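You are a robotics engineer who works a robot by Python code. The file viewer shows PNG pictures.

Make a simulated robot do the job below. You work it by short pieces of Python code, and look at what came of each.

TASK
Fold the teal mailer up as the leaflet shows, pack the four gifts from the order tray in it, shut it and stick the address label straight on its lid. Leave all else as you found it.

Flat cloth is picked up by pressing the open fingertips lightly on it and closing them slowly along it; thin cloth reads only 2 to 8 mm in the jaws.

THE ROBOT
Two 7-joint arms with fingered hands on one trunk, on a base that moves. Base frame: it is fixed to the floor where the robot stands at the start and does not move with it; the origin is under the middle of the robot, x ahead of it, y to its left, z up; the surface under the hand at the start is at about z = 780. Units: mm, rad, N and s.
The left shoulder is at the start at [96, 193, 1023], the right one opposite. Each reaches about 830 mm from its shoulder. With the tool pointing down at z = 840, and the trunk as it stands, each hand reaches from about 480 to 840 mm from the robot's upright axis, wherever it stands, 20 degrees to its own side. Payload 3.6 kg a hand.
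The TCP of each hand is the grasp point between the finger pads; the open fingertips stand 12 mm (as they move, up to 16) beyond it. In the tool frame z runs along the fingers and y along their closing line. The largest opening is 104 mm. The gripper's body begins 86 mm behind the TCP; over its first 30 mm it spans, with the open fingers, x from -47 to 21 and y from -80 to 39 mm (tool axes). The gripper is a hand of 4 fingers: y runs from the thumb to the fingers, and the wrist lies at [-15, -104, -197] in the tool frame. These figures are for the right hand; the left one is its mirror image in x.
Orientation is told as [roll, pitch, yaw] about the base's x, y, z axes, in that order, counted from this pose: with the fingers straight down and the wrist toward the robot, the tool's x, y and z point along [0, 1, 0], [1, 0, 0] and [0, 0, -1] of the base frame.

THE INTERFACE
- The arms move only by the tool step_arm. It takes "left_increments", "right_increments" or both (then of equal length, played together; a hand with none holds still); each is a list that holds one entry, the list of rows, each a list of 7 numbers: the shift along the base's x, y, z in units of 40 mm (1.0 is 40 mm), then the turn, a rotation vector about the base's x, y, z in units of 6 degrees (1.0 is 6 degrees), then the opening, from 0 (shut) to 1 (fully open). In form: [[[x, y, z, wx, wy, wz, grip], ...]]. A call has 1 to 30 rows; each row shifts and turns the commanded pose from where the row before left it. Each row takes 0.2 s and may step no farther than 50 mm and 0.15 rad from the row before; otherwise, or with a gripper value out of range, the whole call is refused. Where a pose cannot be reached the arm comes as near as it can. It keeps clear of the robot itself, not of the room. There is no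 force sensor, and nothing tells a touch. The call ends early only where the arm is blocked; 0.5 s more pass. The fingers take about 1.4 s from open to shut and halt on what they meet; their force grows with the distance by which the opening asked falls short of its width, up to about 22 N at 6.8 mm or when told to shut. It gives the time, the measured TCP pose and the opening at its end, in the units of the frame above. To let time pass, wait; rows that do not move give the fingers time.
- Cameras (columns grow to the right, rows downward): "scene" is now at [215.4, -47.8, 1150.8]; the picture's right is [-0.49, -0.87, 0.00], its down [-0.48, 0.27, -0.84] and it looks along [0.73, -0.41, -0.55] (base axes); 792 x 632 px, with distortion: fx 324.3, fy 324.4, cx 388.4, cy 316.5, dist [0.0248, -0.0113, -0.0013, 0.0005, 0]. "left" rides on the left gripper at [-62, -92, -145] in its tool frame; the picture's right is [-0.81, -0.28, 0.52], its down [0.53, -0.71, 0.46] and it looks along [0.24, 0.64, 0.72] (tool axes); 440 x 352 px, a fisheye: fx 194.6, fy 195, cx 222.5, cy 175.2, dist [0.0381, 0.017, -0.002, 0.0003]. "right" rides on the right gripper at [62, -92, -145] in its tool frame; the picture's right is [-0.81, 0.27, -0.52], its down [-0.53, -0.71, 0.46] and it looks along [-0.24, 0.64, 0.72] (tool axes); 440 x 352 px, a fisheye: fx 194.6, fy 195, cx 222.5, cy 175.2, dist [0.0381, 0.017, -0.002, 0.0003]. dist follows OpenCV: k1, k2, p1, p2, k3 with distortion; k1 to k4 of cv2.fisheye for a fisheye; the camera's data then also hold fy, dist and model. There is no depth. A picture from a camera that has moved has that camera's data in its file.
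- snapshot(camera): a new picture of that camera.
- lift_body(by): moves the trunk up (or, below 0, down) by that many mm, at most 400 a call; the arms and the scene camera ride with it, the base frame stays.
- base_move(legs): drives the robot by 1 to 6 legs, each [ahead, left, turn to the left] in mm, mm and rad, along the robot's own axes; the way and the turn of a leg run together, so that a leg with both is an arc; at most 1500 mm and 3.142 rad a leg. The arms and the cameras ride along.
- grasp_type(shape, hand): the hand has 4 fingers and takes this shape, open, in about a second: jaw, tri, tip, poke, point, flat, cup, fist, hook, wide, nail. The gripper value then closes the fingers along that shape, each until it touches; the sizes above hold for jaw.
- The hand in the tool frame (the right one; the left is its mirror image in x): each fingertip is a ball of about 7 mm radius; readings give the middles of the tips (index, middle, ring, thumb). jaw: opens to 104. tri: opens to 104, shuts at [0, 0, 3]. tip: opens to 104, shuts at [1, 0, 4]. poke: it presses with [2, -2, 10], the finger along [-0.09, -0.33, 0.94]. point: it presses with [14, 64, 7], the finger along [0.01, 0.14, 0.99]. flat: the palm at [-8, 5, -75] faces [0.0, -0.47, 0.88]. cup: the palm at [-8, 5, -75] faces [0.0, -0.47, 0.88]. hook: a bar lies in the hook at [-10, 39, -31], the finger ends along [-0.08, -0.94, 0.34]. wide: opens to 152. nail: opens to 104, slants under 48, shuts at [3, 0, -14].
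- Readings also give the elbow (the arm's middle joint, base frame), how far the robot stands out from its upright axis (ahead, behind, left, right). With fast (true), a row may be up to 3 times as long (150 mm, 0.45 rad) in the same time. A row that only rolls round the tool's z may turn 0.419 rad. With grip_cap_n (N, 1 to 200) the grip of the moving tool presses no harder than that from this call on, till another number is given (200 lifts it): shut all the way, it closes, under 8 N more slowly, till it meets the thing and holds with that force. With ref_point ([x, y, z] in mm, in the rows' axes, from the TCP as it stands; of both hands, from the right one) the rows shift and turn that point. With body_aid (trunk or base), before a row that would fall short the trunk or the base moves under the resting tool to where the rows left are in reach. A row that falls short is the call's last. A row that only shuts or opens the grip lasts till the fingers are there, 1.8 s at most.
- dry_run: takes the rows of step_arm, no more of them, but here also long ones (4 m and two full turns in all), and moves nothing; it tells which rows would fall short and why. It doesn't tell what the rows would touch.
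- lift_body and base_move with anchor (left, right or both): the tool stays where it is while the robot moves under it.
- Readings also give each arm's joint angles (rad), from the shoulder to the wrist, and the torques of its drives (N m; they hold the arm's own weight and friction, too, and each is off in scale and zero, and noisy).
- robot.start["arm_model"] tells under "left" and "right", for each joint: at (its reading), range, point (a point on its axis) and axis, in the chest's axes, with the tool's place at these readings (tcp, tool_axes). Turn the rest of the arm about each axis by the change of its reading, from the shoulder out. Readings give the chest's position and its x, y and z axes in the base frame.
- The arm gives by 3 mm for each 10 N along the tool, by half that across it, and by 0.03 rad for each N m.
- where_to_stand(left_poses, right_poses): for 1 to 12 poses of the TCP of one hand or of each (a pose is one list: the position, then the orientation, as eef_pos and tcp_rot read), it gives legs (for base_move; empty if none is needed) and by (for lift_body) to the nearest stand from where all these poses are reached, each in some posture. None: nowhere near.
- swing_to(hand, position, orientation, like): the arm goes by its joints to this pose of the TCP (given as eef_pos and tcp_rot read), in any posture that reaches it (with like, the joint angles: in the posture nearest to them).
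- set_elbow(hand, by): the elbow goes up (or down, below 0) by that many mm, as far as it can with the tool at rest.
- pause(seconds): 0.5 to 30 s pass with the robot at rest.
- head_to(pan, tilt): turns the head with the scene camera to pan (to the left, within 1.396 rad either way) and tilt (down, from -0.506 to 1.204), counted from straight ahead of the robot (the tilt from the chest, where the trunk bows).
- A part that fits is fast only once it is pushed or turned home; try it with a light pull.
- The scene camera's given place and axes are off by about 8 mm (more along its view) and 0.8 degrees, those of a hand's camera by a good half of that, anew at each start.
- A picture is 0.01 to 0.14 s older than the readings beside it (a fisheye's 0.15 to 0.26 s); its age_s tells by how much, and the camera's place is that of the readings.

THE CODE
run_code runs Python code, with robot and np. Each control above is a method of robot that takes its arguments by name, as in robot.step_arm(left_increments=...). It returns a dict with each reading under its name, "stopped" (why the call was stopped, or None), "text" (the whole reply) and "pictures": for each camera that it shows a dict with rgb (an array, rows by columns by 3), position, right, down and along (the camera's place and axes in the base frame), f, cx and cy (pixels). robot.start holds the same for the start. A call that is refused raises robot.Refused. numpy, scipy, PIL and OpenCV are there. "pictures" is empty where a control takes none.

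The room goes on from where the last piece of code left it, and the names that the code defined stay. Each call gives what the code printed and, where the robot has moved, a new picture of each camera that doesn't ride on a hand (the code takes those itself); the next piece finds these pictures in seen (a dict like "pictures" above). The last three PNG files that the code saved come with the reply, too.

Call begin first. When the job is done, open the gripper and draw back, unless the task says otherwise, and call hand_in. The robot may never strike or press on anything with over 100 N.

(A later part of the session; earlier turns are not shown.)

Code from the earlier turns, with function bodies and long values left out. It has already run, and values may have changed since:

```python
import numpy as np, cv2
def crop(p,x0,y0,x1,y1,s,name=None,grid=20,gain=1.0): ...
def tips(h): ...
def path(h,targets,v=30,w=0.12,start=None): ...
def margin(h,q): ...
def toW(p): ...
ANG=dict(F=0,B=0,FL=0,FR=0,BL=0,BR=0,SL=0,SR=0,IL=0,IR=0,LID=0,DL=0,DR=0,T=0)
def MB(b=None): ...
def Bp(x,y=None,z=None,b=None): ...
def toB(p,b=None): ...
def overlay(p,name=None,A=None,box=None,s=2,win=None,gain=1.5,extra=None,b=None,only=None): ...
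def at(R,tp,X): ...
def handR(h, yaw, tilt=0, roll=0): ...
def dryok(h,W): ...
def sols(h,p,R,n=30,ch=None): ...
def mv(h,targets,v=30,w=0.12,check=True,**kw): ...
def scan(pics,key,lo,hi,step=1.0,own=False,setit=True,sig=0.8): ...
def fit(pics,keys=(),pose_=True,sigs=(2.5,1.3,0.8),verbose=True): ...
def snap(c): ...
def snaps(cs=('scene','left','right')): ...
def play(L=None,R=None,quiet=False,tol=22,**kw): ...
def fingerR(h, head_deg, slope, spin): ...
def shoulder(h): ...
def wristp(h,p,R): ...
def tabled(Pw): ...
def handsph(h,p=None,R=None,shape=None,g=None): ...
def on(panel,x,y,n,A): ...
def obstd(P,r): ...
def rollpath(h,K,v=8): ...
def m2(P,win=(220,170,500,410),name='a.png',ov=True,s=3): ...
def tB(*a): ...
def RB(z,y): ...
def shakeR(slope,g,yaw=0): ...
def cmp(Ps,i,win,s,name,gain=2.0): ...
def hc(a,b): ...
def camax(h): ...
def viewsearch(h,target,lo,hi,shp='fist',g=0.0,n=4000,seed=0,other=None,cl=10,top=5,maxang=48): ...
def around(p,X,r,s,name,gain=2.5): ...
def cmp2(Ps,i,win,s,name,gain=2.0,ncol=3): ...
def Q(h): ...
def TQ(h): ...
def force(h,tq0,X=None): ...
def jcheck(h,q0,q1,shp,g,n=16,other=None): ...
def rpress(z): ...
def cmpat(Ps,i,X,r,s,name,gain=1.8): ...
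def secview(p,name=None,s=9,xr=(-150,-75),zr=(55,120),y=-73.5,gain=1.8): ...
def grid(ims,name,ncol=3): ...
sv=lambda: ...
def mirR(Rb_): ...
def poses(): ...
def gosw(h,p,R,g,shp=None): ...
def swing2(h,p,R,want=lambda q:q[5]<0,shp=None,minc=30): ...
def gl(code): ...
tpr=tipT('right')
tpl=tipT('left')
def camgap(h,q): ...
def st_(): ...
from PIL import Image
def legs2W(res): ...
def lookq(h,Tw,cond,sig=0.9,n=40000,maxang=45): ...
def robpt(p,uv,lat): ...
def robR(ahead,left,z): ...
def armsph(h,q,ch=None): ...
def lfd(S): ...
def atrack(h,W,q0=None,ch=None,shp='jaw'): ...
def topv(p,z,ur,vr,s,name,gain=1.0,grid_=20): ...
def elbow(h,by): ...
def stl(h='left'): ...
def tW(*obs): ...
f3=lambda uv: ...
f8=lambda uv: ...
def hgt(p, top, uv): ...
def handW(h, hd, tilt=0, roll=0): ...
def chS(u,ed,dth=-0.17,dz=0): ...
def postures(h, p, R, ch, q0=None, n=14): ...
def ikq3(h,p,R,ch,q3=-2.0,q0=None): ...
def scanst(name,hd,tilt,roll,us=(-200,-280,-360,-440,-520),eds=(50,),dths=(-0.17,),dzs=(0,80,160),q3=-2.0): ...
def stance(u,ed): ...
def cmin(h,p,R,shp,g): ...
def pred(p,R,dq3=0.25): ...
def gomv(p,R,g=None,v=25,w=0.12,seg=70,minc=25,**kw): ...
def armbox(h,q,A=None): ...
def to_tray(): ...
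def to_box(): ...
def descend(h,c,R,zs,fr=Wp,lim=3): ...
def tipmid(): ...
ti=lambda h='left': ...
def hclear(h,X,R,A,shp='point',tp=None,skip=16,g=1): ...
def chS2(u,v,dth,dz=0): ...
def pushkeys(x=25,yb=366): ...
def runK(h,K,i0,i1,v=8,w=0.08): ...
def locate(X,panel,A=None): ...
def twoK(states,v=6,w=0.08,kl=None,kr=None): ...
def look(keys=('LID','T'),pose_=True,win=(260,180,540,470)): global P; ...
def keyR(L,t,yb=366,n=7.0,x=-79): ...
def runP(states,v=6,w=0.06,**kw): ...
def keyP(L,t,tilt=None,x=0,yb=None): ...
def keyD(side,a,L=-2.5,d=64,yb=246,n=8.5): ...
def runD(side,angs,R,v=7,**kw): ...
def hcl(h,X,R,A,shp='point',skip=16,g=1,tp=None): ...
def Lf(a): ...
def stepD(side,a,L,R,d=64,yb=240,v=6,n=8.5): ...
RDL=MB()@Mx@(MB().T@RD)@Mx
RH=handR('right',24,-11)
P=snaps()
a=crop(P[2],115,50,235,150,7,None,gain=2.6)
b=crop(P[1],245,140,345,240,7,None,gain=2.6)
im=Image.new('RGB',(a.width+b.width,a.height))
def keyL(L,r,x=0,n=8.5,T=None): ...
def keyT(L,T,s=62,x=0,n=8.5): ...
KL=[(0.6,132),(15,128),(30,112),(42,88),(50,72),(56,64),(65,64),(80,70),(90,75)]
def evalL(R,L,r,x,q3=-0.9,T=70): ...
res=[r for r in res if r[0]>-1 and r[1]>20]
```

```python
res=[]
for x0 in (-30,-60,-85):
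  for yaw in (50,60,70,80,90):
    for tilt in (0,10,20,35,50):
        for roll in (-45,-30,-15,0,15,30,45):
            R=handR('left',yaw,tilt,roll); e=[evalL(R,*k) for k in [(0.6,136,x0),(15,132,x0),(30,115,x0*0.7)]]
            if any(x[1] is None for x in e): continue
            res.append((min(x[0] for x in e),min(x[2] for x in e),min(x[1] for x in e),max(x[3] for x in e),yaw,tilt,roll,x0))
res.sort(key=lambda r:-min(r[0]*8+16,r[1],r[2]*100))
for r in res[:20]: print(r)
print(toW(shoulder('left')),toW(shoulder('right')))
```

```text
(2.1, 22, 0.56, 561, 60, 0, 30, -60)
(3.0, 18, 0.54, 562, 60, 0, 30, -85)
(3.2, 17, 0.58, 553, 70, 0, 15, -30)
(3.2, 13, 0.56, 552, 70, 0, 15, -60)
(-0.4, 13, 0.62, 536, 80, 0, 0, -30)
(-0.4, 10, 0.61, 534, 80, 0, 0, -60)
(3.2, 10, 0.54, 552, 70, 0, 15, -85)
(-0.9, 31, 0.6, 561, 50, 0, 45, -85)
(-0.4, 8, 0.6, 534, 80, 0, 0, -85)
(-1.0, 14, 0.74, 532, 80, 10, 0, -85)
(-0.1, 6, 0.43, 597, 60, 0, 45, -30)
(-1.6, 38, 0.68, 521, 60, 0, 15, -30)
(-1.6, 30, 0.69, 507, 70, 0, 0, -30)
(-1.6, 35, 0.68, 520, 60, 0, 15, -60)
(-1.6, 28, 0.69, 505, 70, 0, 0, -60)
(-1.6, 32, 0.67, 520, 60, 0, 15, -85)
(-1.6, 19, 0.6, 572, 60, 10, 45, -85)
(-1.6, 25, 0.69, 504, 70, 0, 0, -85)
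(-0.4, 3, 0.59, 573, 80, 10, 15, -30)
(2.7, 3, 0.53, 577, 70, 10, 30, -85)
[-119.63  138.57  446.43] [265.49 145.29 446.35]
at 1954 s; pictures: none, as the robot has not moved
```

```python
RLL=handR('left',60,2,21); print(np.round(MB().T@RLL,2))
KL=[(0.6,135,-25),(15,131,-22),(30,114,-18),(42,90,-14),(50,74,-10),(56,66,-10),(65,66,-10),(80,70,-10),(90,75,-10)]
for L,r,x in KL:
    X,A=keyL(L,r,x); print(L,toB(X).round(0),hcl('left',X,RLL,dict(A,T=70 if L<55 else 95))[:2],evalL(RLL,L,r,x)[1:],evalL(RLL,L,r,x,q3=-1.3)[1:])
for hd,sl,sp in [(72,35,85),(60,35,70),(50,40,60)]:
    RT=fingerR('right',hd,sl,sp); print('--',hd,sl,sp)
    for L,T in [(50,62),(52,80),(55,95),(58,110),(62,108)]:
        s=62 if L<60 else 54
        X,A=keyT(L,T,s=s,x=0); p=at(RT,tpr,X); so=[x for x in sols('right',p,RT,n=8) if x[0][5]<0]
        SL_=handsph('left',at(RLL,tpl,keyL(L,70,-10)[0]),RLL,'point',1); SR_=handsph('right',p,RT,'point',1)
        dm=np.min(np.linalg.norm(SL_[:,None,:3]-SR_[None,:,:3],axis=2)-SL_[:,None,3]-SR_[None,:,3])
        print(L,T,toB(X).round(0),[(a,b) for a,b,_ in hcl('right',X,RT,A)[:2]],[(np.round(x[0],2).tolist(),round(x[1],2),camgap('right',x[0])) for x in so[:1]], round(np.linalg.norm(wristp('right',p,RT)-shoulder('right'))),round(dm))
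```

```text
[[-0.47  0.86  0.21]
 [ 0.81  0.51 -0.29]
 [-0.36  0.03 -0.93]]
0.6 [-25.  88. 220.] [('LID', -3.8, [-102.0, 80.0, 239.0]), ('T', -3.8, [-102.0, 80.0, 239.0])] (0.7, 36, 533) (0.9, 43, 533)
15 [-22.  55. 214.] [('T', -2.1, [-99.0, 48.0, 233.0]), ('LID', -2.1, [-99.0, 48.0, 233.0])] (0.74, 43, 501) (0.96, 50, 501)
30 [-18.  30. 189.] [('LID', -2.6, [-68.0, 11.0, 220.0]), ('T', -2.6, [-68.0, 11.0, 220.0])] (0.79, 47, 481) (1.02, 55, 481)
42 [-14.  26. 158.] [('LID', 5.0, [-64.0, 6.0, 190.0]), ('T', 10.5, [-96.0, 1.0, 209.0])] (0.83, 48, 484) (1.04, 56, 484)
50 [-10.  28. 140.] [('LID', 9.9, [-87.0, 21.0, 159.0]), ('DL', 18.0, [-87.0, 21.0, 159.0])] (0.85, 47, 491) (1.05, 55, 491)
56 [-10.  29. 130.] [('LID', 11.8, [-87.0, 22.0, 149.0]), ('DL', 19.3, [-87.0, 22.0, 149.0])] (0.86, 47, 495) (1.04, 55, 495)
65 [-10.  23. 121.] [('LID', 14.3, [-87.0, 15.0, 141.0]), ('DL', 19.9, [-95.0, 29.0, 138.0])] (0.87, 47, 492) (1.05, 56, 492)
80 [-10.  11. 106.] [('LID', 15.6, [-14.0, 15.0, 122.0]), ('DL', 19.7, [-95.0, 17.0, 123.0])] (0.9, 49, 486) (1.05, 58, 486)
90 [-10.   3.  95.] [('LID', 13.5, [-73.0, 23.0, 109.0]), ('DL', 19.0, [-95.0, 10.0, 111.0])] (0.92, 50, 483) (1.04, 59, 483)
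-- 72 35 85
50 62 [  0. -96. 169.] [('T', 9.3), ('LID', 54.3)] [([1.8, 1.05, -2.25, 2.42, -0.48, -0.73, 2.87], 0.09, 96)] 267 106
52 80 [ -0. -91. 145.] [('T', 8.1), ('LID', 51.1)] [([0.18, 0.67, -0.39, 2.34, 0.56, -0.72, 1.13], 0.17, 102)] 288 101
55 95 [ -0. -82. 124.] [('T', 6.3), ('F', 40.9)] [([0.61, 1.0, -0.98, 2.26, 0.05, -0.51, 1.92], 0.25, 104)] 309 93
58 110 [  0. -70. 108.] [('T', 3.8), ('F', 25.1)] [([1.0, 1.03, -1.43, 2.18, -0.28, -0.49, 2.39], 0.33, 101)] 329 81
62 108 [ -0. -72. 106.] [('T', 3.5), ('F', 22.9)] [([0.22, 0.63, -0.44, 2.18, 0.6, -0.62, 1.03], 0.33, 99)] 329 79
-- 60 35 70
50 62 [  0. -96. 169.] [('T', 10.8), ('LID', 57.0)] [([0.08, 0.6, -0.4, 2.41, 0.24, -0.63, 1.14], 0.11, 102)] 271 106
52 80 [ -0. -91. 145.] [('T', 10.3), ('LID', 53.3)] [([1.04, 1.05, -1.6, 2.32, -0.64, -0.76, 2.51], 0.19, 103)] 293 101
55 95 [ -0. -82. 124.] [('T', 8.8), ('F', 41.9)] [([0.09, 0.57, -0.43, 2.24, 0.26, -0.5, 1.07], 0.27, 99)] 315 93
58 110 [  0. -70. 108.] [('T', 6.5), ('F', 25.2)] [([0.22, 0.68, -0.59, 2.16, 0.03, -0.43, 1.4], 0.35, 100)] 336 81
62 108 [ -0. -72. 106.] [('T', 6.2), ('F', 23.2)] [([0.12, 0.55, -0.45, 2.16, 0.29, -0.45, 1.03], 0.36, 97)] 336 79
-- 50 40 60
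50 62 [  0. -96. 169.] [('T', 12.7), ('LID', 58.4)] [([0.08, 0.56, -0.48, 2.44, -0.07, -0.73, 1.2], 0.07, 104)] 261 106
52 80 [ -0. -91. 145.] [('T', 12.4), ('LID', 54.1)] [([0.07, 0.53, -0.48, 2.36, -0.08, -0.65, 1.19], 0.15, 103)] 284 101
55 95 [ -0. -82. 124.] [('T', 10.9), ('F', 43.6)] [([0.07, 0.51, -0.48, 2.28, -0.07, -0.58, 1.16], 0.24, 102)] 306 93
58 110 [  0. -70. 108.] [('T', 8.3), ('F', 26.5)] [([0.1, 0.48, -0.48, 2.2, -0.05, -0.54, 1.14], 0.32, 101)] 326 81
62 108 [ -0. -72. 106.] [('T', 7.9), ('F', 24.6)] [([0.1, 0.48, -0.48, 2.19, -0.06, -0.53, 1.14], 0.32, 101)] 327 79
at 1954 s; pictures: none, as the robot has not moved
```

```python
RLL=handR('left',66,0,22)
for L,r,x in KL[:4]:
    X,A=keyL(L,r,x); print(L,hcl('left',X,RLL,A)[:1],evalL(RLL,L,r,x)[1:],evalL(RLL,L,r,x,q3=-1.3)[1:])
print(np.round(Q('right'),2),np.round(Q('left'),2))
for hd,sl,sp in [(75,20,85),(75,20,60),(75,28,45),(70,35,35),(80,35,45)]:
    RT=fingerR('right',hd,sl,sp); print('--',hd,sl,sp)
    for L,T in [(50,62),(55,95),(58,110),(62,108)]:
        s=62 if L<60 else 54
        X,A=keyT(L,T,s=s,x=10); p=at(RT,tpr,X)
        q=ikq3('right',p,RT,None,-0.6,np.array([0.3,0.7,-0.6,2.2,0.5,-0.6,1.0]))
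        print(L,T,[(a,b) for a,b,_ in hcl('right',X,RT,A)[:2]],None if q is None else (np.round(q,2).tolist(),round(margin('right',q),2),camgap('right',q),round(float(np.min(tabled(armsph('right',q)[:,:3]).ravel()-armsph('right',q)[:,3])))), toW(wristp('right',p,RT)).round(0))
```

```text
0.6 [('T', 2.7, [-56.0, 80.0, 246.0])] (0.57, 19, 561) (0.74, 26, 561)
15 [('LID', 3.0, [-53.0, 47.0, 240.0])] (0.61, 29, 529) (0.82, 37, 529)
30 [('LID', 4.2, [-70.0, 18.0, 221.0])] (0.67, 34, 509) (0.89, 42, 509)
42 [('LID', 11.3, [-66.0, 13.0, 191.0])] (0.7, 35, 511) (0.93, 43, 511)
[ 1.    0.82 -0.69  2.26  0.87 -1.59  0.53] [ 0.65  1.1  -0.56  1.87  1.86 -0.58  0.23]
-- 75 20 85
50 62 [('T', 5.6), ('LID', 54.5)] ([0.27, 0.97, -0.6, 2.24, 0.62, -0.17, 1.36], 0.27, 92, 150) [303. 344. 205.]
55 95 [('T', 4.1), ('F', 37.0)] ([0.27, 0.85, -0.6, 2.07, 1.28, -0.15, 0.61], 0.45, 88, 105) [302. 358. 160.]
58 110 [('T', 2.7), ('F', 21.3)] ([0.3, 0.8, -0.6, 1.98, 1.52, -0.18, 0.34], 0.53, 86, 89) [301. 370. 144.]
62 108 [('T', 2.5), ('F', 19.1)] ([0.29, 0.8, -0.6, 1.98, 1.55, -0.17, 0.31], 0.53, 86, 87) [301. 368. 142.]
-- 75 20 60
50 62 [('T', 6.6), ('F', 54.3)] ([0.3, 0.9, -0.6, 2.0, 2.76, -0.27, -1.19], 0.1, 74, 100) [326. 371. 155.]
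55 95 [('T', 4.6), ('F', 20.6)] ([0.32, 0.78, -0.6, 1.81, 2.68, -0.39, -1.19], 0.18, 68, 55) [325. 384. 110.]
58 110 [('T', 2.9), ('F', 6.3)] ([0.36, 0.72, -0.6, 1.72, 2.64, -0.44, -1.18], 0.22, 65, 39) [324. 397.  94.]
62 108 [('T', 2.7), ('F', 8.0)] ([0.35, 0.72, -0.6, 1.72, 2.65, -0.44, -1.19], 0.21, 65, 37) [324. 395.  92.]
-- 75 28 45
50 62 [('T', -3.8), ('F', 52.2)] ([0.38, 0.93, -0.6, 1.96, 2.54, -0.36, -1.18], 0.33, 69, 112) [341. 396. 167.]
55 95 [('T', 3.7), ('F', 9.9)] ([0.4, 0.8, -0.6, 1.77, 2.51, -0.47, -1.25], 0.35, 63, 67) [340. 410. 122.]
58 110 [('F', -5.1), ('T', 3.5)] ([0.43, 0.75, -0.6, 1.68, 2.49, -0.53, -1.26], 0.37, 60, 51) [339. 422. 106.]
62 108 [('F', -3.2), ('T', 3.2)] ([0.43, 0.75, -0.6, 1.68, 2.49, -0.53, -1.27], 0.37, 60, 49) [339. 421. 104.]
-- 70 35 35
50 62 [('T', -8.1), ('LID', 55.0)] ([0.4, 0.97, -0.6, 2.02, 2.29, -0.29, -1.08], 0.49, 74, 133) [341. 396. 188.]
55 95 [('T', 1.5), ('F', 12.9)] ([0.41, 0.85, -0.6, 1.85, 2.33, -0.39, -1.22], 0.53, 68, 88) [339. 410. 143.]
58 110 [('F', -7.5), ('T', 4.9)] ([0.44, 0.79, -0.6, 1.75, 2.32, -0.44, -1.25], 0.54, 66, 72) [338. 422. 127.]
62 108 [('F', -5.9), ('T', 4.5)] ([0.43, 0.79, -0.6, 1.75, 2.33, -0.44, -1.26], 0.53, 66, 70) [338. 421. 125.]
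-- 80 35 45
50 62 [('T', -6.4), ('LID', 52.6)] ([0.47, 0.98, -0.6, 1.98, 2.18, -0.43, -0.81], 0.53, 68, 142) [349. 417. 197.]
55 95 [('T', -1.9), ('F', 11.2)] ([0.47, 0.85, -0.6, 1.81, 2.21, -0.52, -0.95], 0.65, 62, 97) [348. 431. 152.]
58 110 [('F', -9.2), ('T', 2.4)] ([0.5, 0.79, -0.6, 1.71, 2.21, -0.57, -0.98], 0.66, 59, 81) [347. 443. 136.]
62 108 [('F', -7.4), ('T', 2.1)] ([0.49, 0.79, -0.6, 1.71, 2.21, -0.57, -0.99], 0.65, 59, 79) [347. 441. 134.]
at 1954 s; pictures: none, as the robot has not moved
```

```python
RT=fingerR('right',70,31,80); RLL=handR('left',64,0,22)
WR=path('right',[(at(RH,tpr,Bp(150,-75,165)),RH,1),(at(RT,tpr,Bp(170,-90,170)),RT,1)],20,0.1)
print(len(WR),atrack('right',WR,shp='point'),dryok('right',WR)); print(min(hcl('right',p+R@tpr,R,{})[0][1] for p,R,g in WR))
WL=path('left',[(at(RDL,tpl,Bp(-230,20,190)),RDL,1),(at(RLL,tpl,Bp(-170,110,255)),RLL,1),(at(RLL,tpl,Bp(-25,112,240)),RLL,1),(at(RLL,tpl,Bp(-25,100,221)),RLL,1)],20,0.1)
print(len(WL),atrack('left',WL,shp='point'),dryok('left',WL)); print([hcl('left',p+R@tpl,R,{})[0][1] for p,R,g in WL])
```

```text
17 {'err': np.float64(1.0), 'margin': np.float64(0.02), 'arm': np.float64(692.0), 'hand': np.float64(590.0), 'cam': np.float64(76.0), 'q': array([-0.24,  1.21,  0.07,  2.12,  2.2 , -0.24, -0.15]), 'elbow': array([559., 110., 341.])} every row is in reach
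64.2
25 {'err': np.float64(0.0), 'margin': np.float64(0.38), 'arm': np.float64(132.0), 'hand': np.float64(135.0), 'cam': np.float64(-8.0), 'q': array([ 1.64,  0.38, -0.98,  0.9 ,  1.7 , -1.39, -0.54]), 'elbow': array([-219.,  424.,  365.])} every row is in reach
[82.4, 97.4, 112.3, 127.3, 120.0, 112.9, 105.9, 99.3, 93.0, 86.4, 81.2, 77.6, 75.4, 74.8, 75.6, 61.0, 48.6, 40.1, 37.3, 35.8, 34.2, 32.8, 31.4, 20.2, 9.1]
at 1954 s; pictures: scene
```

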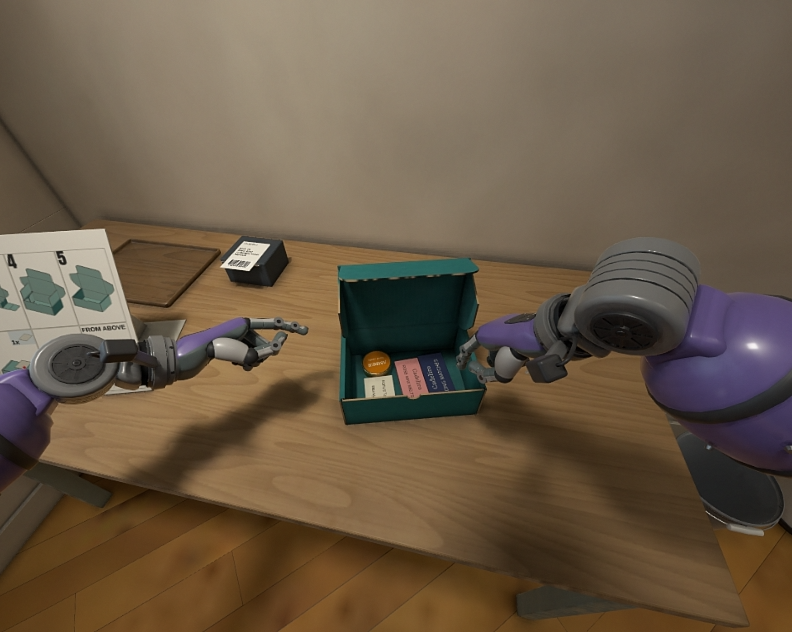

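```python
def camline(h,W,q0=None,dq3=0):
    q=(Q(h) if q0 is None else q0).copy(); out=[]
    for i in range(len(W)):
        r=atrack(h,W[i:i+1],q0=q,shp='point'); q=r['q']; out.append((int(r['cam']),round(float(r['margin']),2)))
    return out,np.round(q,2)
for Rm in [handR('left',45,15,22),handR('left',50,25,30)]:
    WL=path('left',[(at(RDL,tpl,Bp(-230,20,190)),RDL,1),(at(Rm,tpl,Bp(-170,120,265)),Rm,1)],20,0.1)
    print(camline('left',WL)); print([hcl('left',p+R@tpl,R,{})[0][1] for p,R,g in WL])
for X in [(-170,110,255),(-120,110,235),(-100,105,222),(-60,102,221),(-25,100,221)]:
    for R in (RLL,handR('left',55,5,35),handR('left',60,10,35)):
        p=at(R,tpl,Bp(*X)); o=[]
        for q3 in (-0.8,-1.3):
            q=ikq3('left',p,R,None,q3,np.array([1.3,0.55,q3,1.45,1.45,-1.1,-0.7])); o.append(None if q is None else (camgap('left',q),round(margin('left',q),2)))
        print(X,o,hcl('left',Bp(*X),R,{})[0][:2],end=' | ')
    print()
```

```text
([(79, 0.67), (77, 0.69), (75, 0.71), (73, 0.74), (70, 0.77), (67, 0.8), (64, 0.84), (61, 0.89), (57, 0.89), (53, 0.85), (49, 0.83), (45, 0.8)], array([ 1.21,  0.76, -0.47,  1.43,  1.57, -1.2 , -0.27]))
[82.4, 97.4, 112.3, 127.3, 119.3, 111.4, 103.8, 95.8, 88.9, 84.8, 83.5, 85.1]
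([(79, 0.67), (77, 0.69), (75, 0.71), (73, 0.74), (69, 0.79), (65, 0.84), (60, 0.89), (55, 0.93), (50, 0.88), (45, 0.85), (39, 0.81)], array([ 1.09,  0.68, -0.31,  1.34,  1.7 , -1.2 , -0.42]))
[82.4, 97.4, 112.3, 127.3, 118.5, 109.8, 101.5, 92.8, 87.1, 85.0, 86.5]
(-170, 110, 255) [(-9, 0.36), (-2, 0.51)] ('LID', 75.6) | (-170, 110, 255) [(10, 0.46), (13, 0.59)] ('LID', 78.3) | (-170, 110, 255) [(2, 0.45), (5, 0.53)] ('LID', 78.6) | 
(-120, 110, 235) [(1, 0.44), (9, 0.61)] ('LID', 33.8) | (-120, 110, 235) [(19, 0.56), (24, 0.62)] ('LID', 35.8) | (-120, 110, 235) [(12, 0.55), (17, 0.55)] ('LID', 35.8) | 
(-100, 105, 222) [(7, 0.48), (15, 0.66)] ('LID', 21.8) | (-100, 105, 222) [(24, 0.6), (29, 0.64)] ('LID', 22.9) | (-100, 105, 222) [(17, 0.6), (22, 0.56)] ('LID', 22.7) | 
(-60, 102, 221) [(13, 0.51), (22, 0.71)] ('T', 10.5) | (-60, 102, 221) [(31, 0.65), (37, 0.68)] ('LID', 3.4) | (-60, 102, 221) [(25, 0.66), (31, 0.6)] ('LID', 1.4) | 
(-25, 100, 221) [(18, 0.54), (27, 0.75)] ('T', 9.1) | (-25, 100, 221) [(36, 0.69), (42, 0.72)] ('LID', -1.2) | (-25, 100, 221) [(31, 0.7), (36, 0.64)] ('T', -1.0) |
at 1954 s; pictures: none, as the robot has not moved
```

```python
mv('right',[(at(RH,tpr,Bp(140,-75,165)),RH,1),(at(RT,tpr,Bp(150,-90,170)),RT,1)],v=20,w=0.1,quiet=True); print(ti('right'),np.round(Q('right'),2),camgap('right',Q('right')))
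Rm=handR('left',45,15,22)
mv('left',[(at(RDL,tpl,Bp(-230,20,190)),RDL,1),(at(Rm,tpl,Bp(-170,120,265)),Rm,1)],v=20,w=0.1,quiet=True); stl('left')
RLL=handR('left',62,0,22); R2_=handR('left',52,8,24)
WL=path('left',[(at(R2_,tpl,Bp(-25,135,262)),R2_,1),(at(RLL,tpl,Bp(-25,102,222)),RLL,1)],15,0.08)
print(camline('left',WL)); print([hcl('left',p+R@tpl,R,{})[0][1] for p,R,g in WL])
```

```text
[149.7 -92.1 170.6] [-0.18  1.1   0.05  2.17  1.8  -0.29  0.19] 84
  elbow [-341.  325.  324.] [ 1.28  0.83 -0.63  1.43  1.68 -1.12 -0.27] leaf arm 173 hand 175 cam 48 tcp [-132.6  666.7  246.4]
([(49, 0.88), (48, 0.86), (48, 0.85), (48, 0.84), (48, 0.82), (47, 0.81), (47, 0.8), (47, 0.8), (46, 0.79), (45, 0.78), (41, 0.74), (36, 0.69), (31, 0.66), (25, 0.62)], array([ 1.6 ,  0.39, -0.92,  0.95,  1.64, -1.39, -0.48]))
[75.3, 67.0, 60.9, 56.5, 51.2, 48.6, 47.1, 44.2, 41.7, 43.0, 35.2, 27.5, 20.0, 10.5]
at 1961 s; pictures: scene
```

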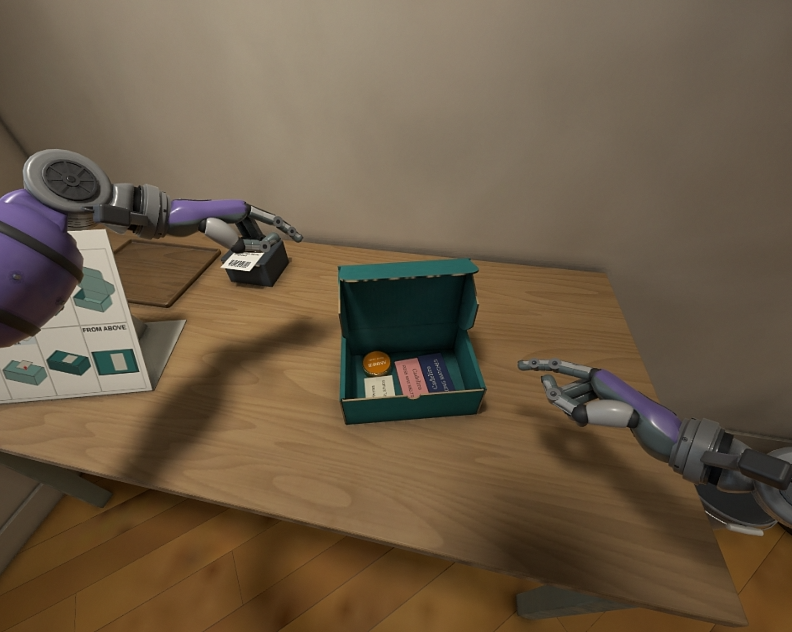

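```python
play(L=WL[:10],quiet=True); stl('left')
play(L=WL[10:],quiet=True); stl('left'); print(ti('left'))
tqL=TQ('left')
def stepL(L,r,x,v=7,R=None,n=8.5):
    R=RLL if R is None else R
    X,_=keyL(L,r,x,n=n); mv('left',[(at(R,tpl,X),R,1)],v=v,quiet=True,check=False)
    print(L,r,toB(X).round(1),ti('left'),force('left',tqL,tips('left')[0]))
for L,r,x in [(0.6,136,-25),(8,134,-24),(15,131,-22),(22,124,-20),(29,115,-18)]: stepL(L,r,x)
ANG.update(LID=29)
look(keys=('LID','T','DL','DR'),win=(240,200,560,450)); print(locate(ti('left'),'LID'))
```

```text
elbow [-244.  408.  342.] [ 1.53  0.46 -0.81  1.13  1.57 -1.23 -0.24] leaf arm 236 hand 253 cam 45 tcp [  1.8 701.9 250. ]
  elbow [-217.  421.  354.] [ 1.59  0.37 -0.87  0.94  1.59 -1.42 -0.48] leaf arm 239 hand 256 cam 23 tcp [ -3.3 682.5 217.9]
[-24.4 101.5 222.7]
0.6 136 [-25.   87.6 220.7] [-25.9  86.3 222.2] [-1.  -1.7 -0.4]
8 134 [-24.   70.3 218.8] [-25.4  68.7 222.1] [ 0.5 -0.5 -0.3]
15 131 [-22.   54.7 214. ] [-23.4  54.4 216.8] [-0.7 -1.7 -1.3]
22 124 [-20.   41.7 203.6] [-19.3  39.8 207.5] [-0.8 -1.1 -5.9]
29 115 [-18.   31.7 190.3] [-18.5  29.7 190.9] [-0.7 -1.2 -2.8]
BOX {'u': 89.5, 'v': 605.3, 'yaw': 5.8} {'LID': 30.9, 'T': 68.5, 'DL': 87.8, 'DR': 90.4} score 527
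[-17.3 275.5  12.9]
at 1971 s; pictures: scene, a.png, b.png
```

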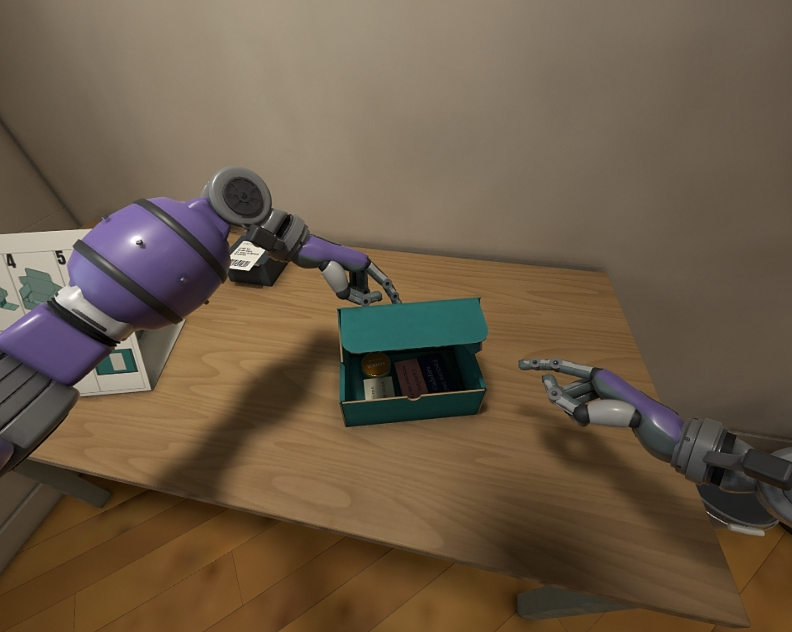

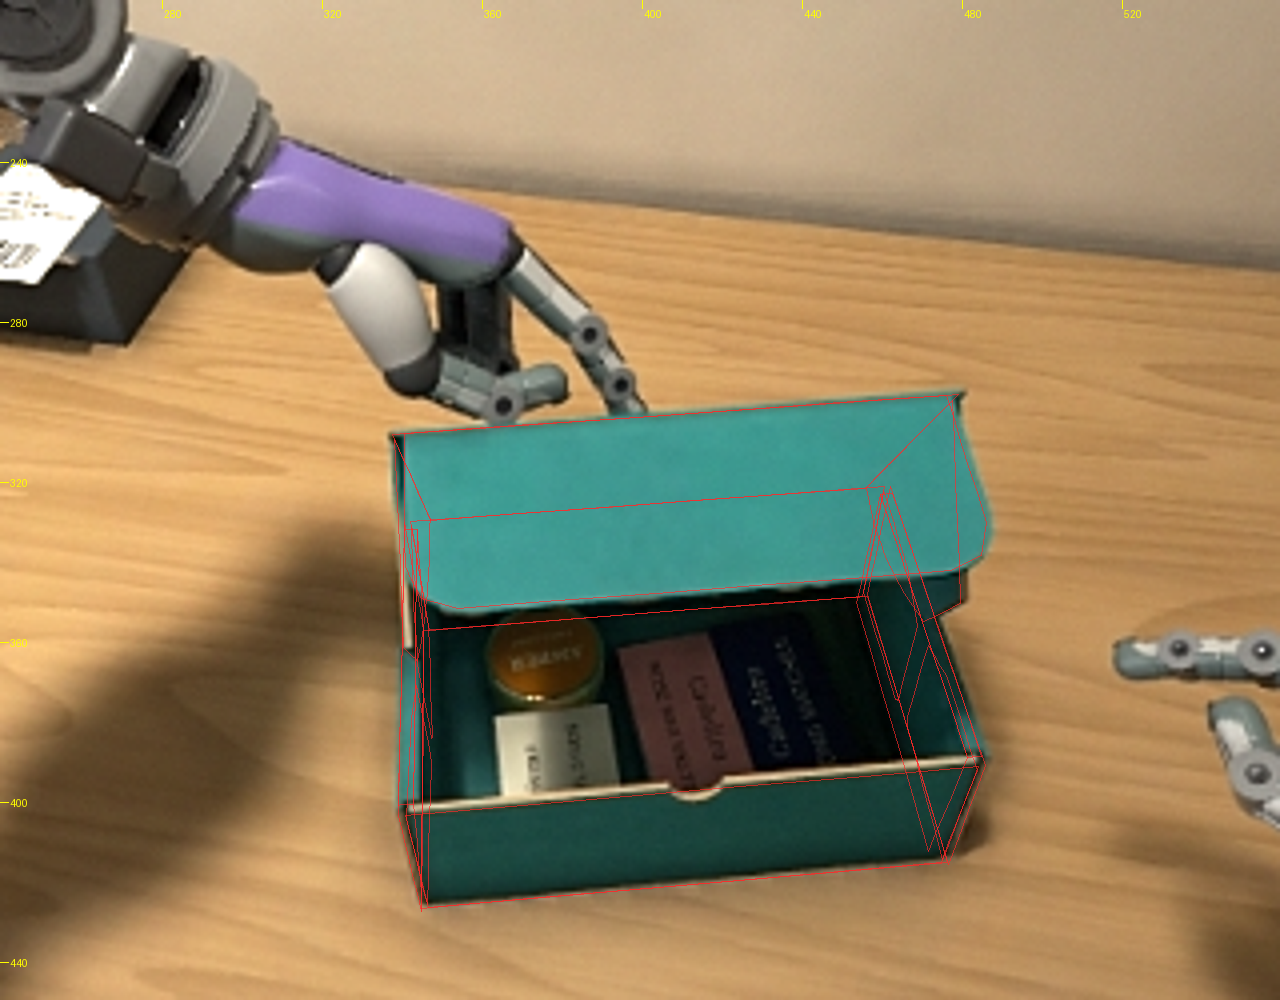

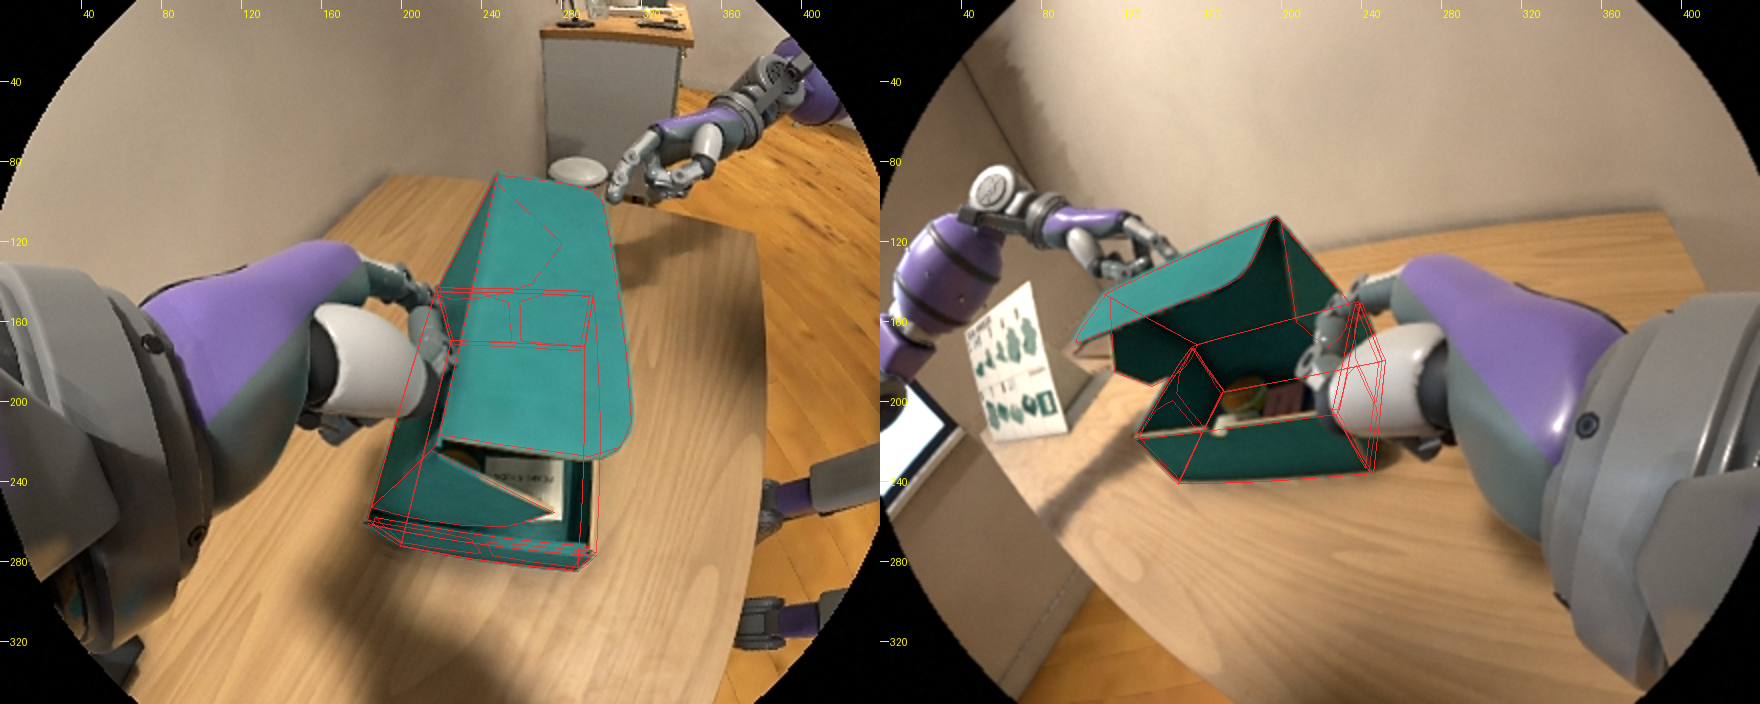

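```python
for L,r,x in [(35,104,-16),(41,92,-14),(47,78,-11)]: stepL(L,r,x,n=9.5)
ANG.update(LID=48)
look(keys=('LID','T','DL','DR'),win=(240,200,560,450)); print(locate(ti('left'),'LID'))
```

```text
35 104 [-16.   27.9 176.3] [-15.1  26.3 178.5] [-0.5 -1.4 -2.9]
41 92 [-14.   26.3 161.4] [-14.6  25.5 164.5] [-2.4 -4.2 -2.7]
47 78 [-11.   28.7 145.8] [ -9.8  27.2 150.1] [-2.3 -4.7 -3.3]
BOX {'u': 88.3, 'v': 604.6, 'yaw': 6.9} {'LID': 43.0, 'T': 67.9, 'DL': 87.1, 'DR': 95.7} score 446
[ -7.9 242.7   6.4]
at 1974 s; pictures: scene, a.png, b.png
```

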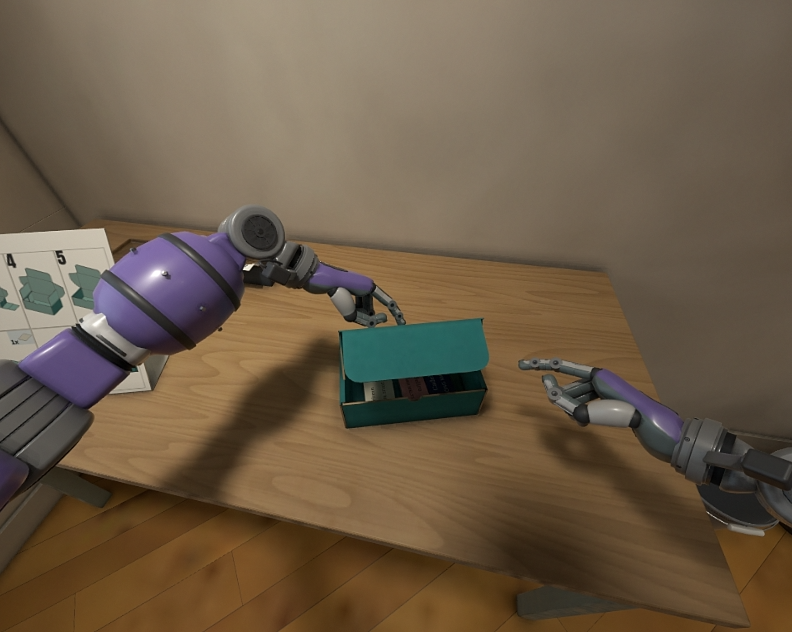

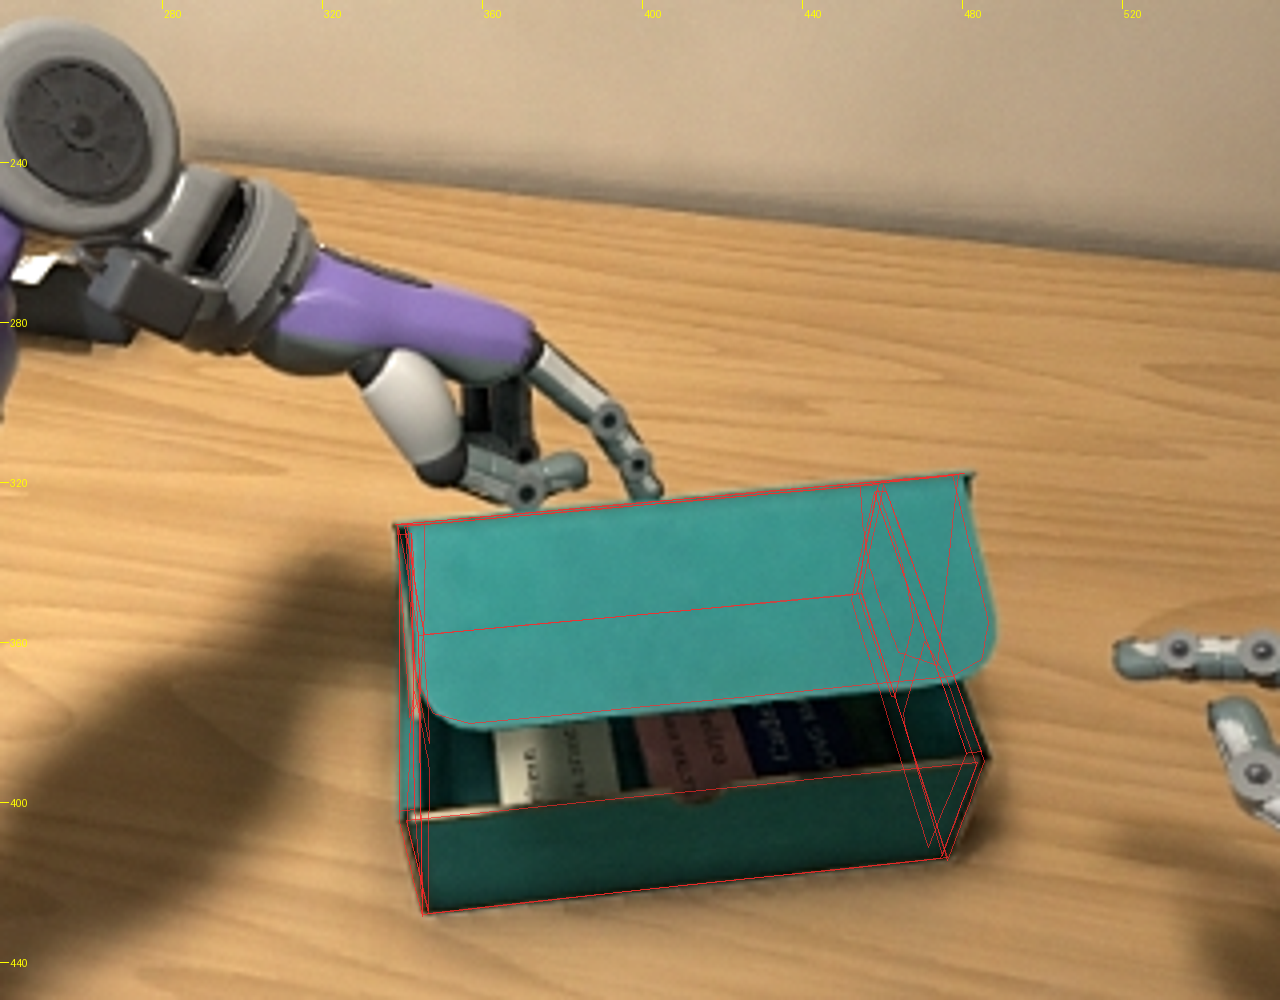

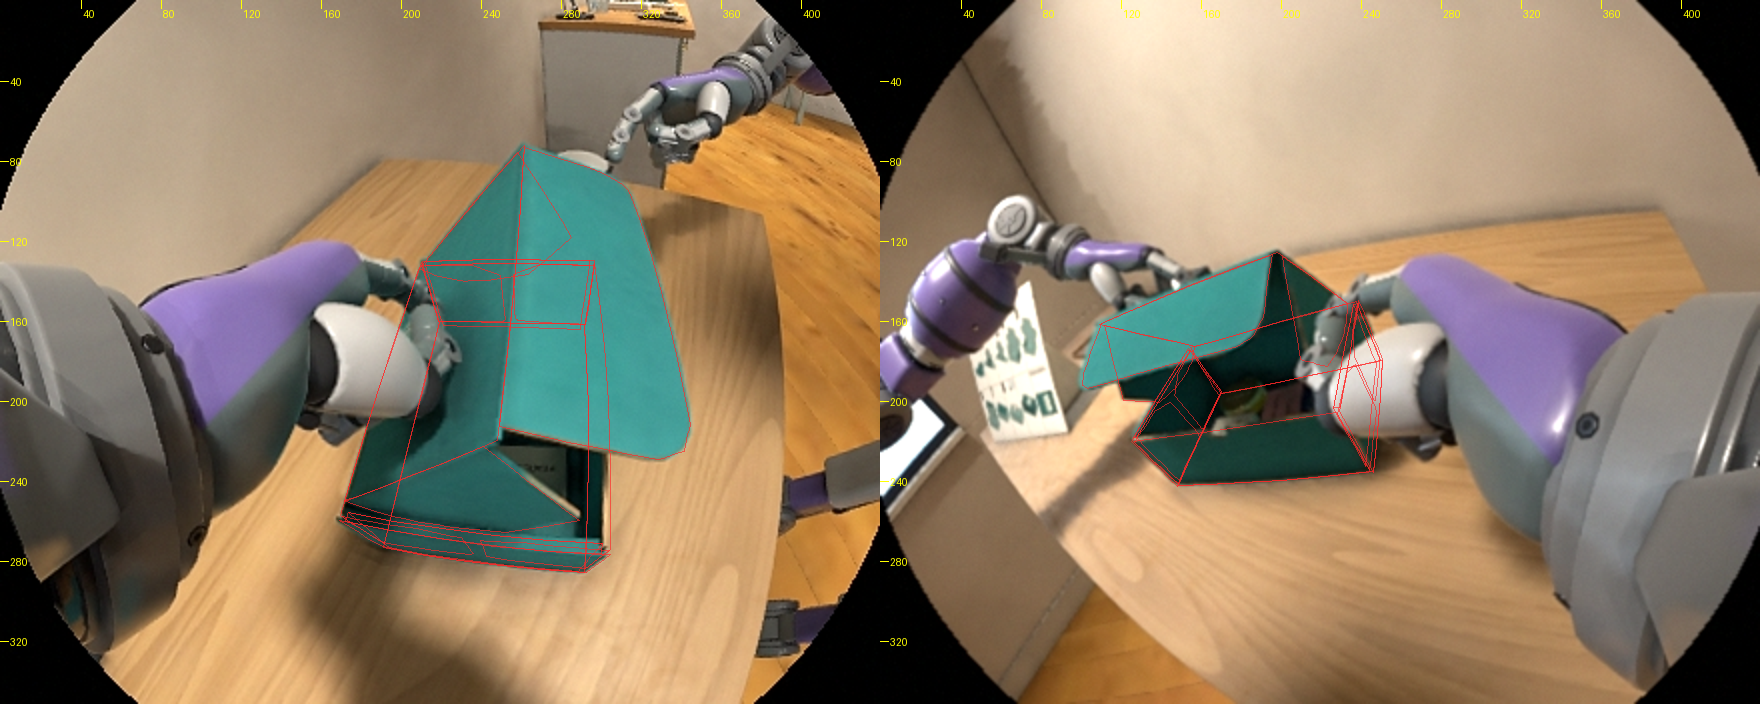

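```python
for L,r,x in [(47,78,-9),(50,74,-8)]: stepL(L,r,x,n=4.5)
ANG.update(LID=50,DR=90)
robot.pause(seconds=0.5); P=snaps(); fit(P,('LID','T','DL')); print(locate(ti('left'),'LID'))
crop(P[0],325,305,505,435,8,'a.png',gain=2.0)
a=crop(P[1],160,190,340,300,5,None,gain=1.8); b=crop(P[2],150,120,270,230,5,None,gain=2.6)
im=Image.new('RGB',(a.width+b.width,a.height)); im.paste(a,(0,0)); im.paste(b,(a.width,0)); im.save('b.png')
```

```text
47 78 [ -9.   25.2 142.2] [ -7.1  22.7 147. ] [-3.2 -4.8 -3.3]
50 74 [ -8.   25.3 136.7] [ -6.6  21.3 139.5] [ 0.2 -1.7 -6.1]
BOX {'u': 88.7, 'v': 602.9, 'yaw': 6.8} {'LID': 50.4, 'T': 68.4, 'DL': 88.2} score 410
[ -6.9 238.    5.6]
at 1976 s; pictures: scene, a.png, b.png
```

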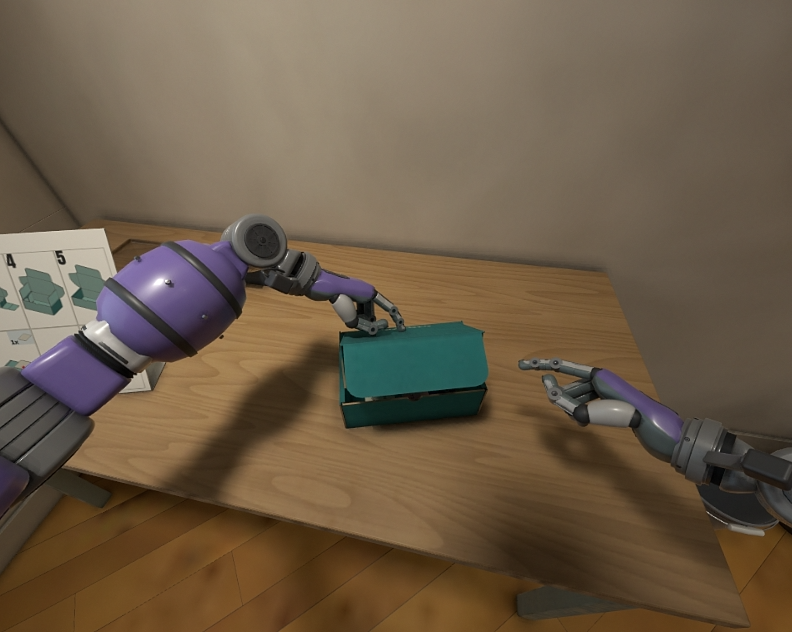

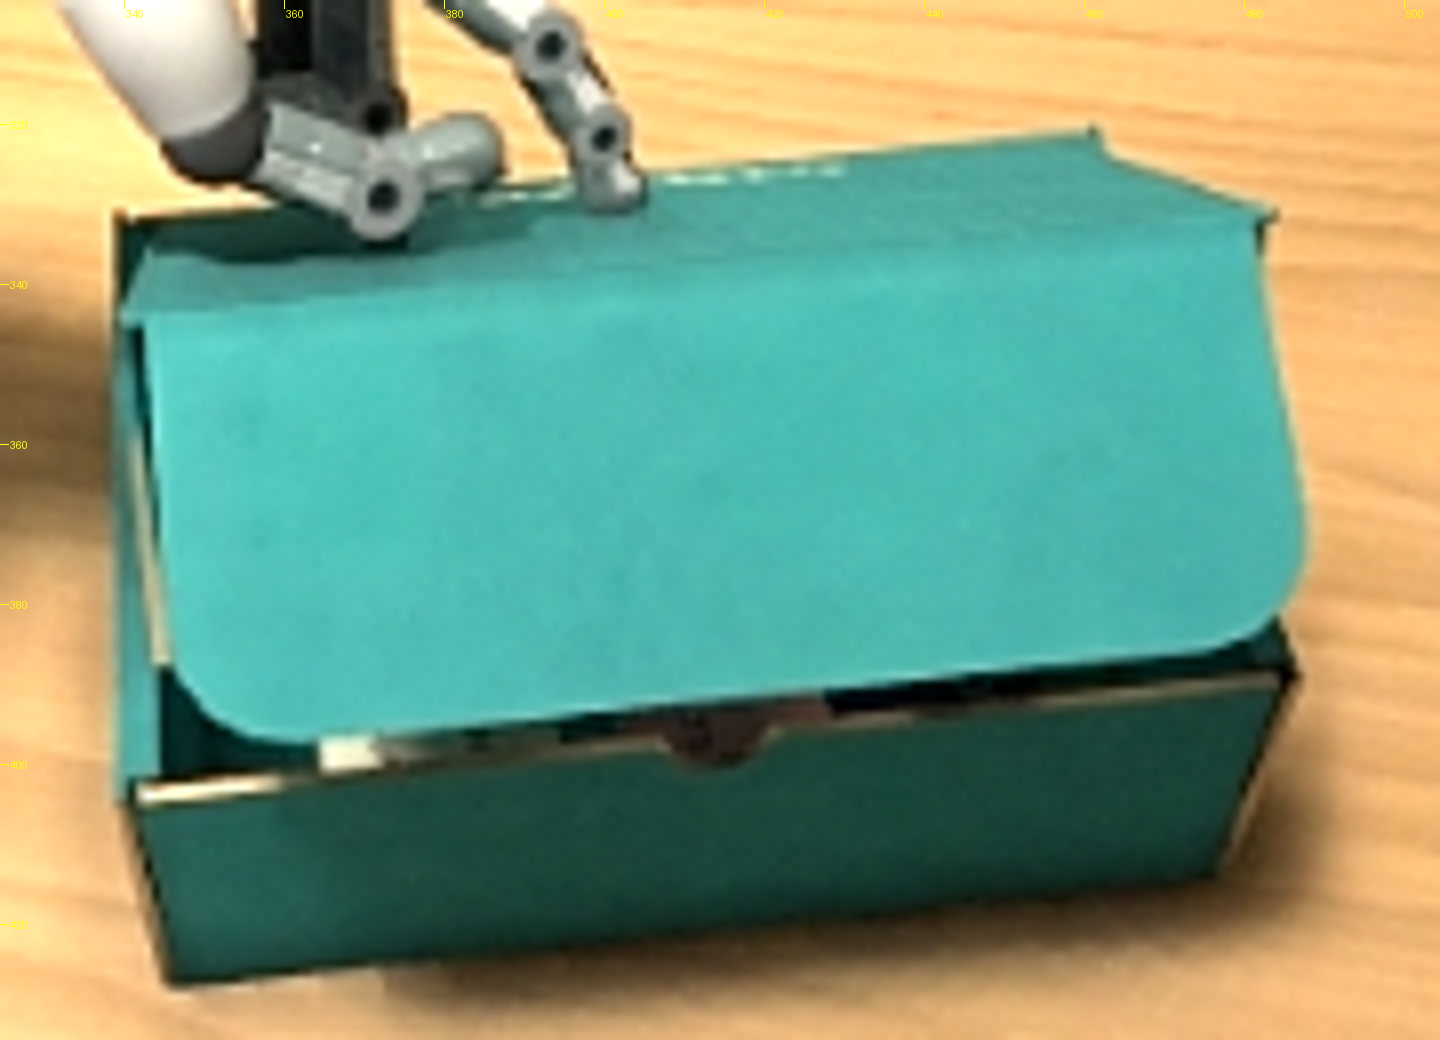

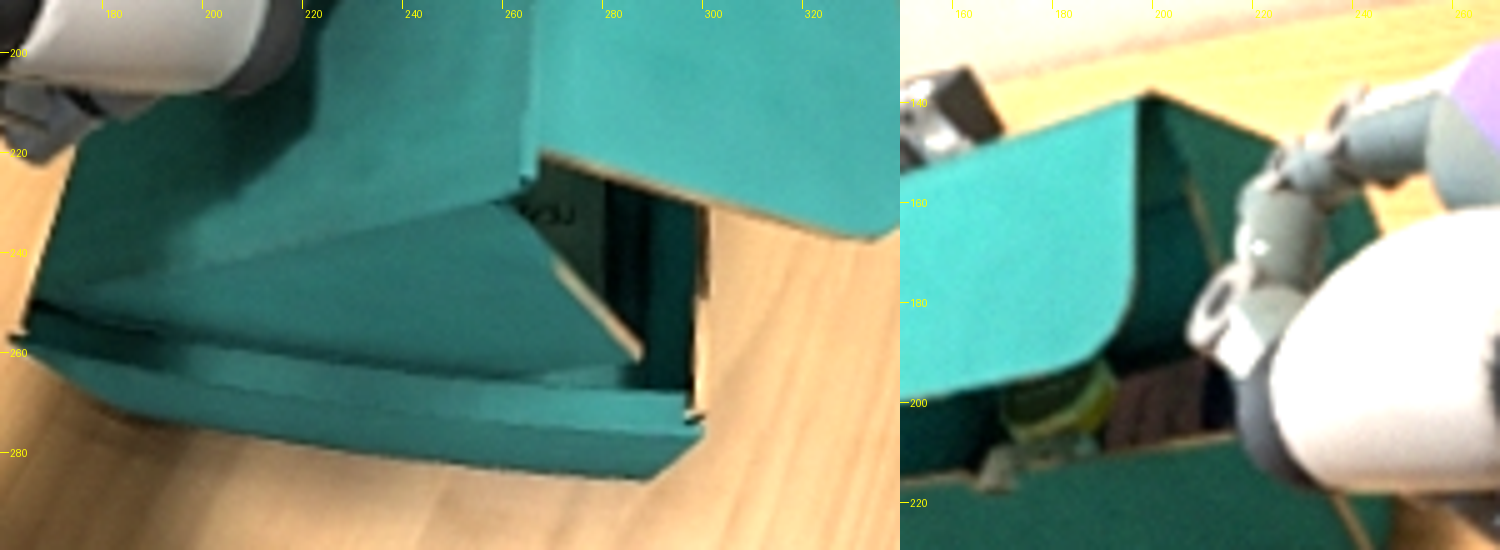

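```python
RT2=fingerR('right',48,38,80)
mv('right',[(at(RT2,tpr,Bp(200,10,170)),RT2,1)],v=20,w=0.1,quiet=True); print(np.round(Q('right'),2))
robot.pause(seconds=0.5); pr=snap('right')
a=crop(pr,80,90,260,270,5,None,gain=2.2); b=overlay(pr,None,win=(80,90,260,270),s=5)
im=Image.new('RGB',(a.width+b.width,a.height)); im.paste(a,(0,0)); im.paste(b,(a.width,0)); im.save('b.png')
```

```text
[ 0.24  0.77 -0.05  2.14  0.7  -0.72  1.16]
at 1979 s; pictures: scene, b.png
```

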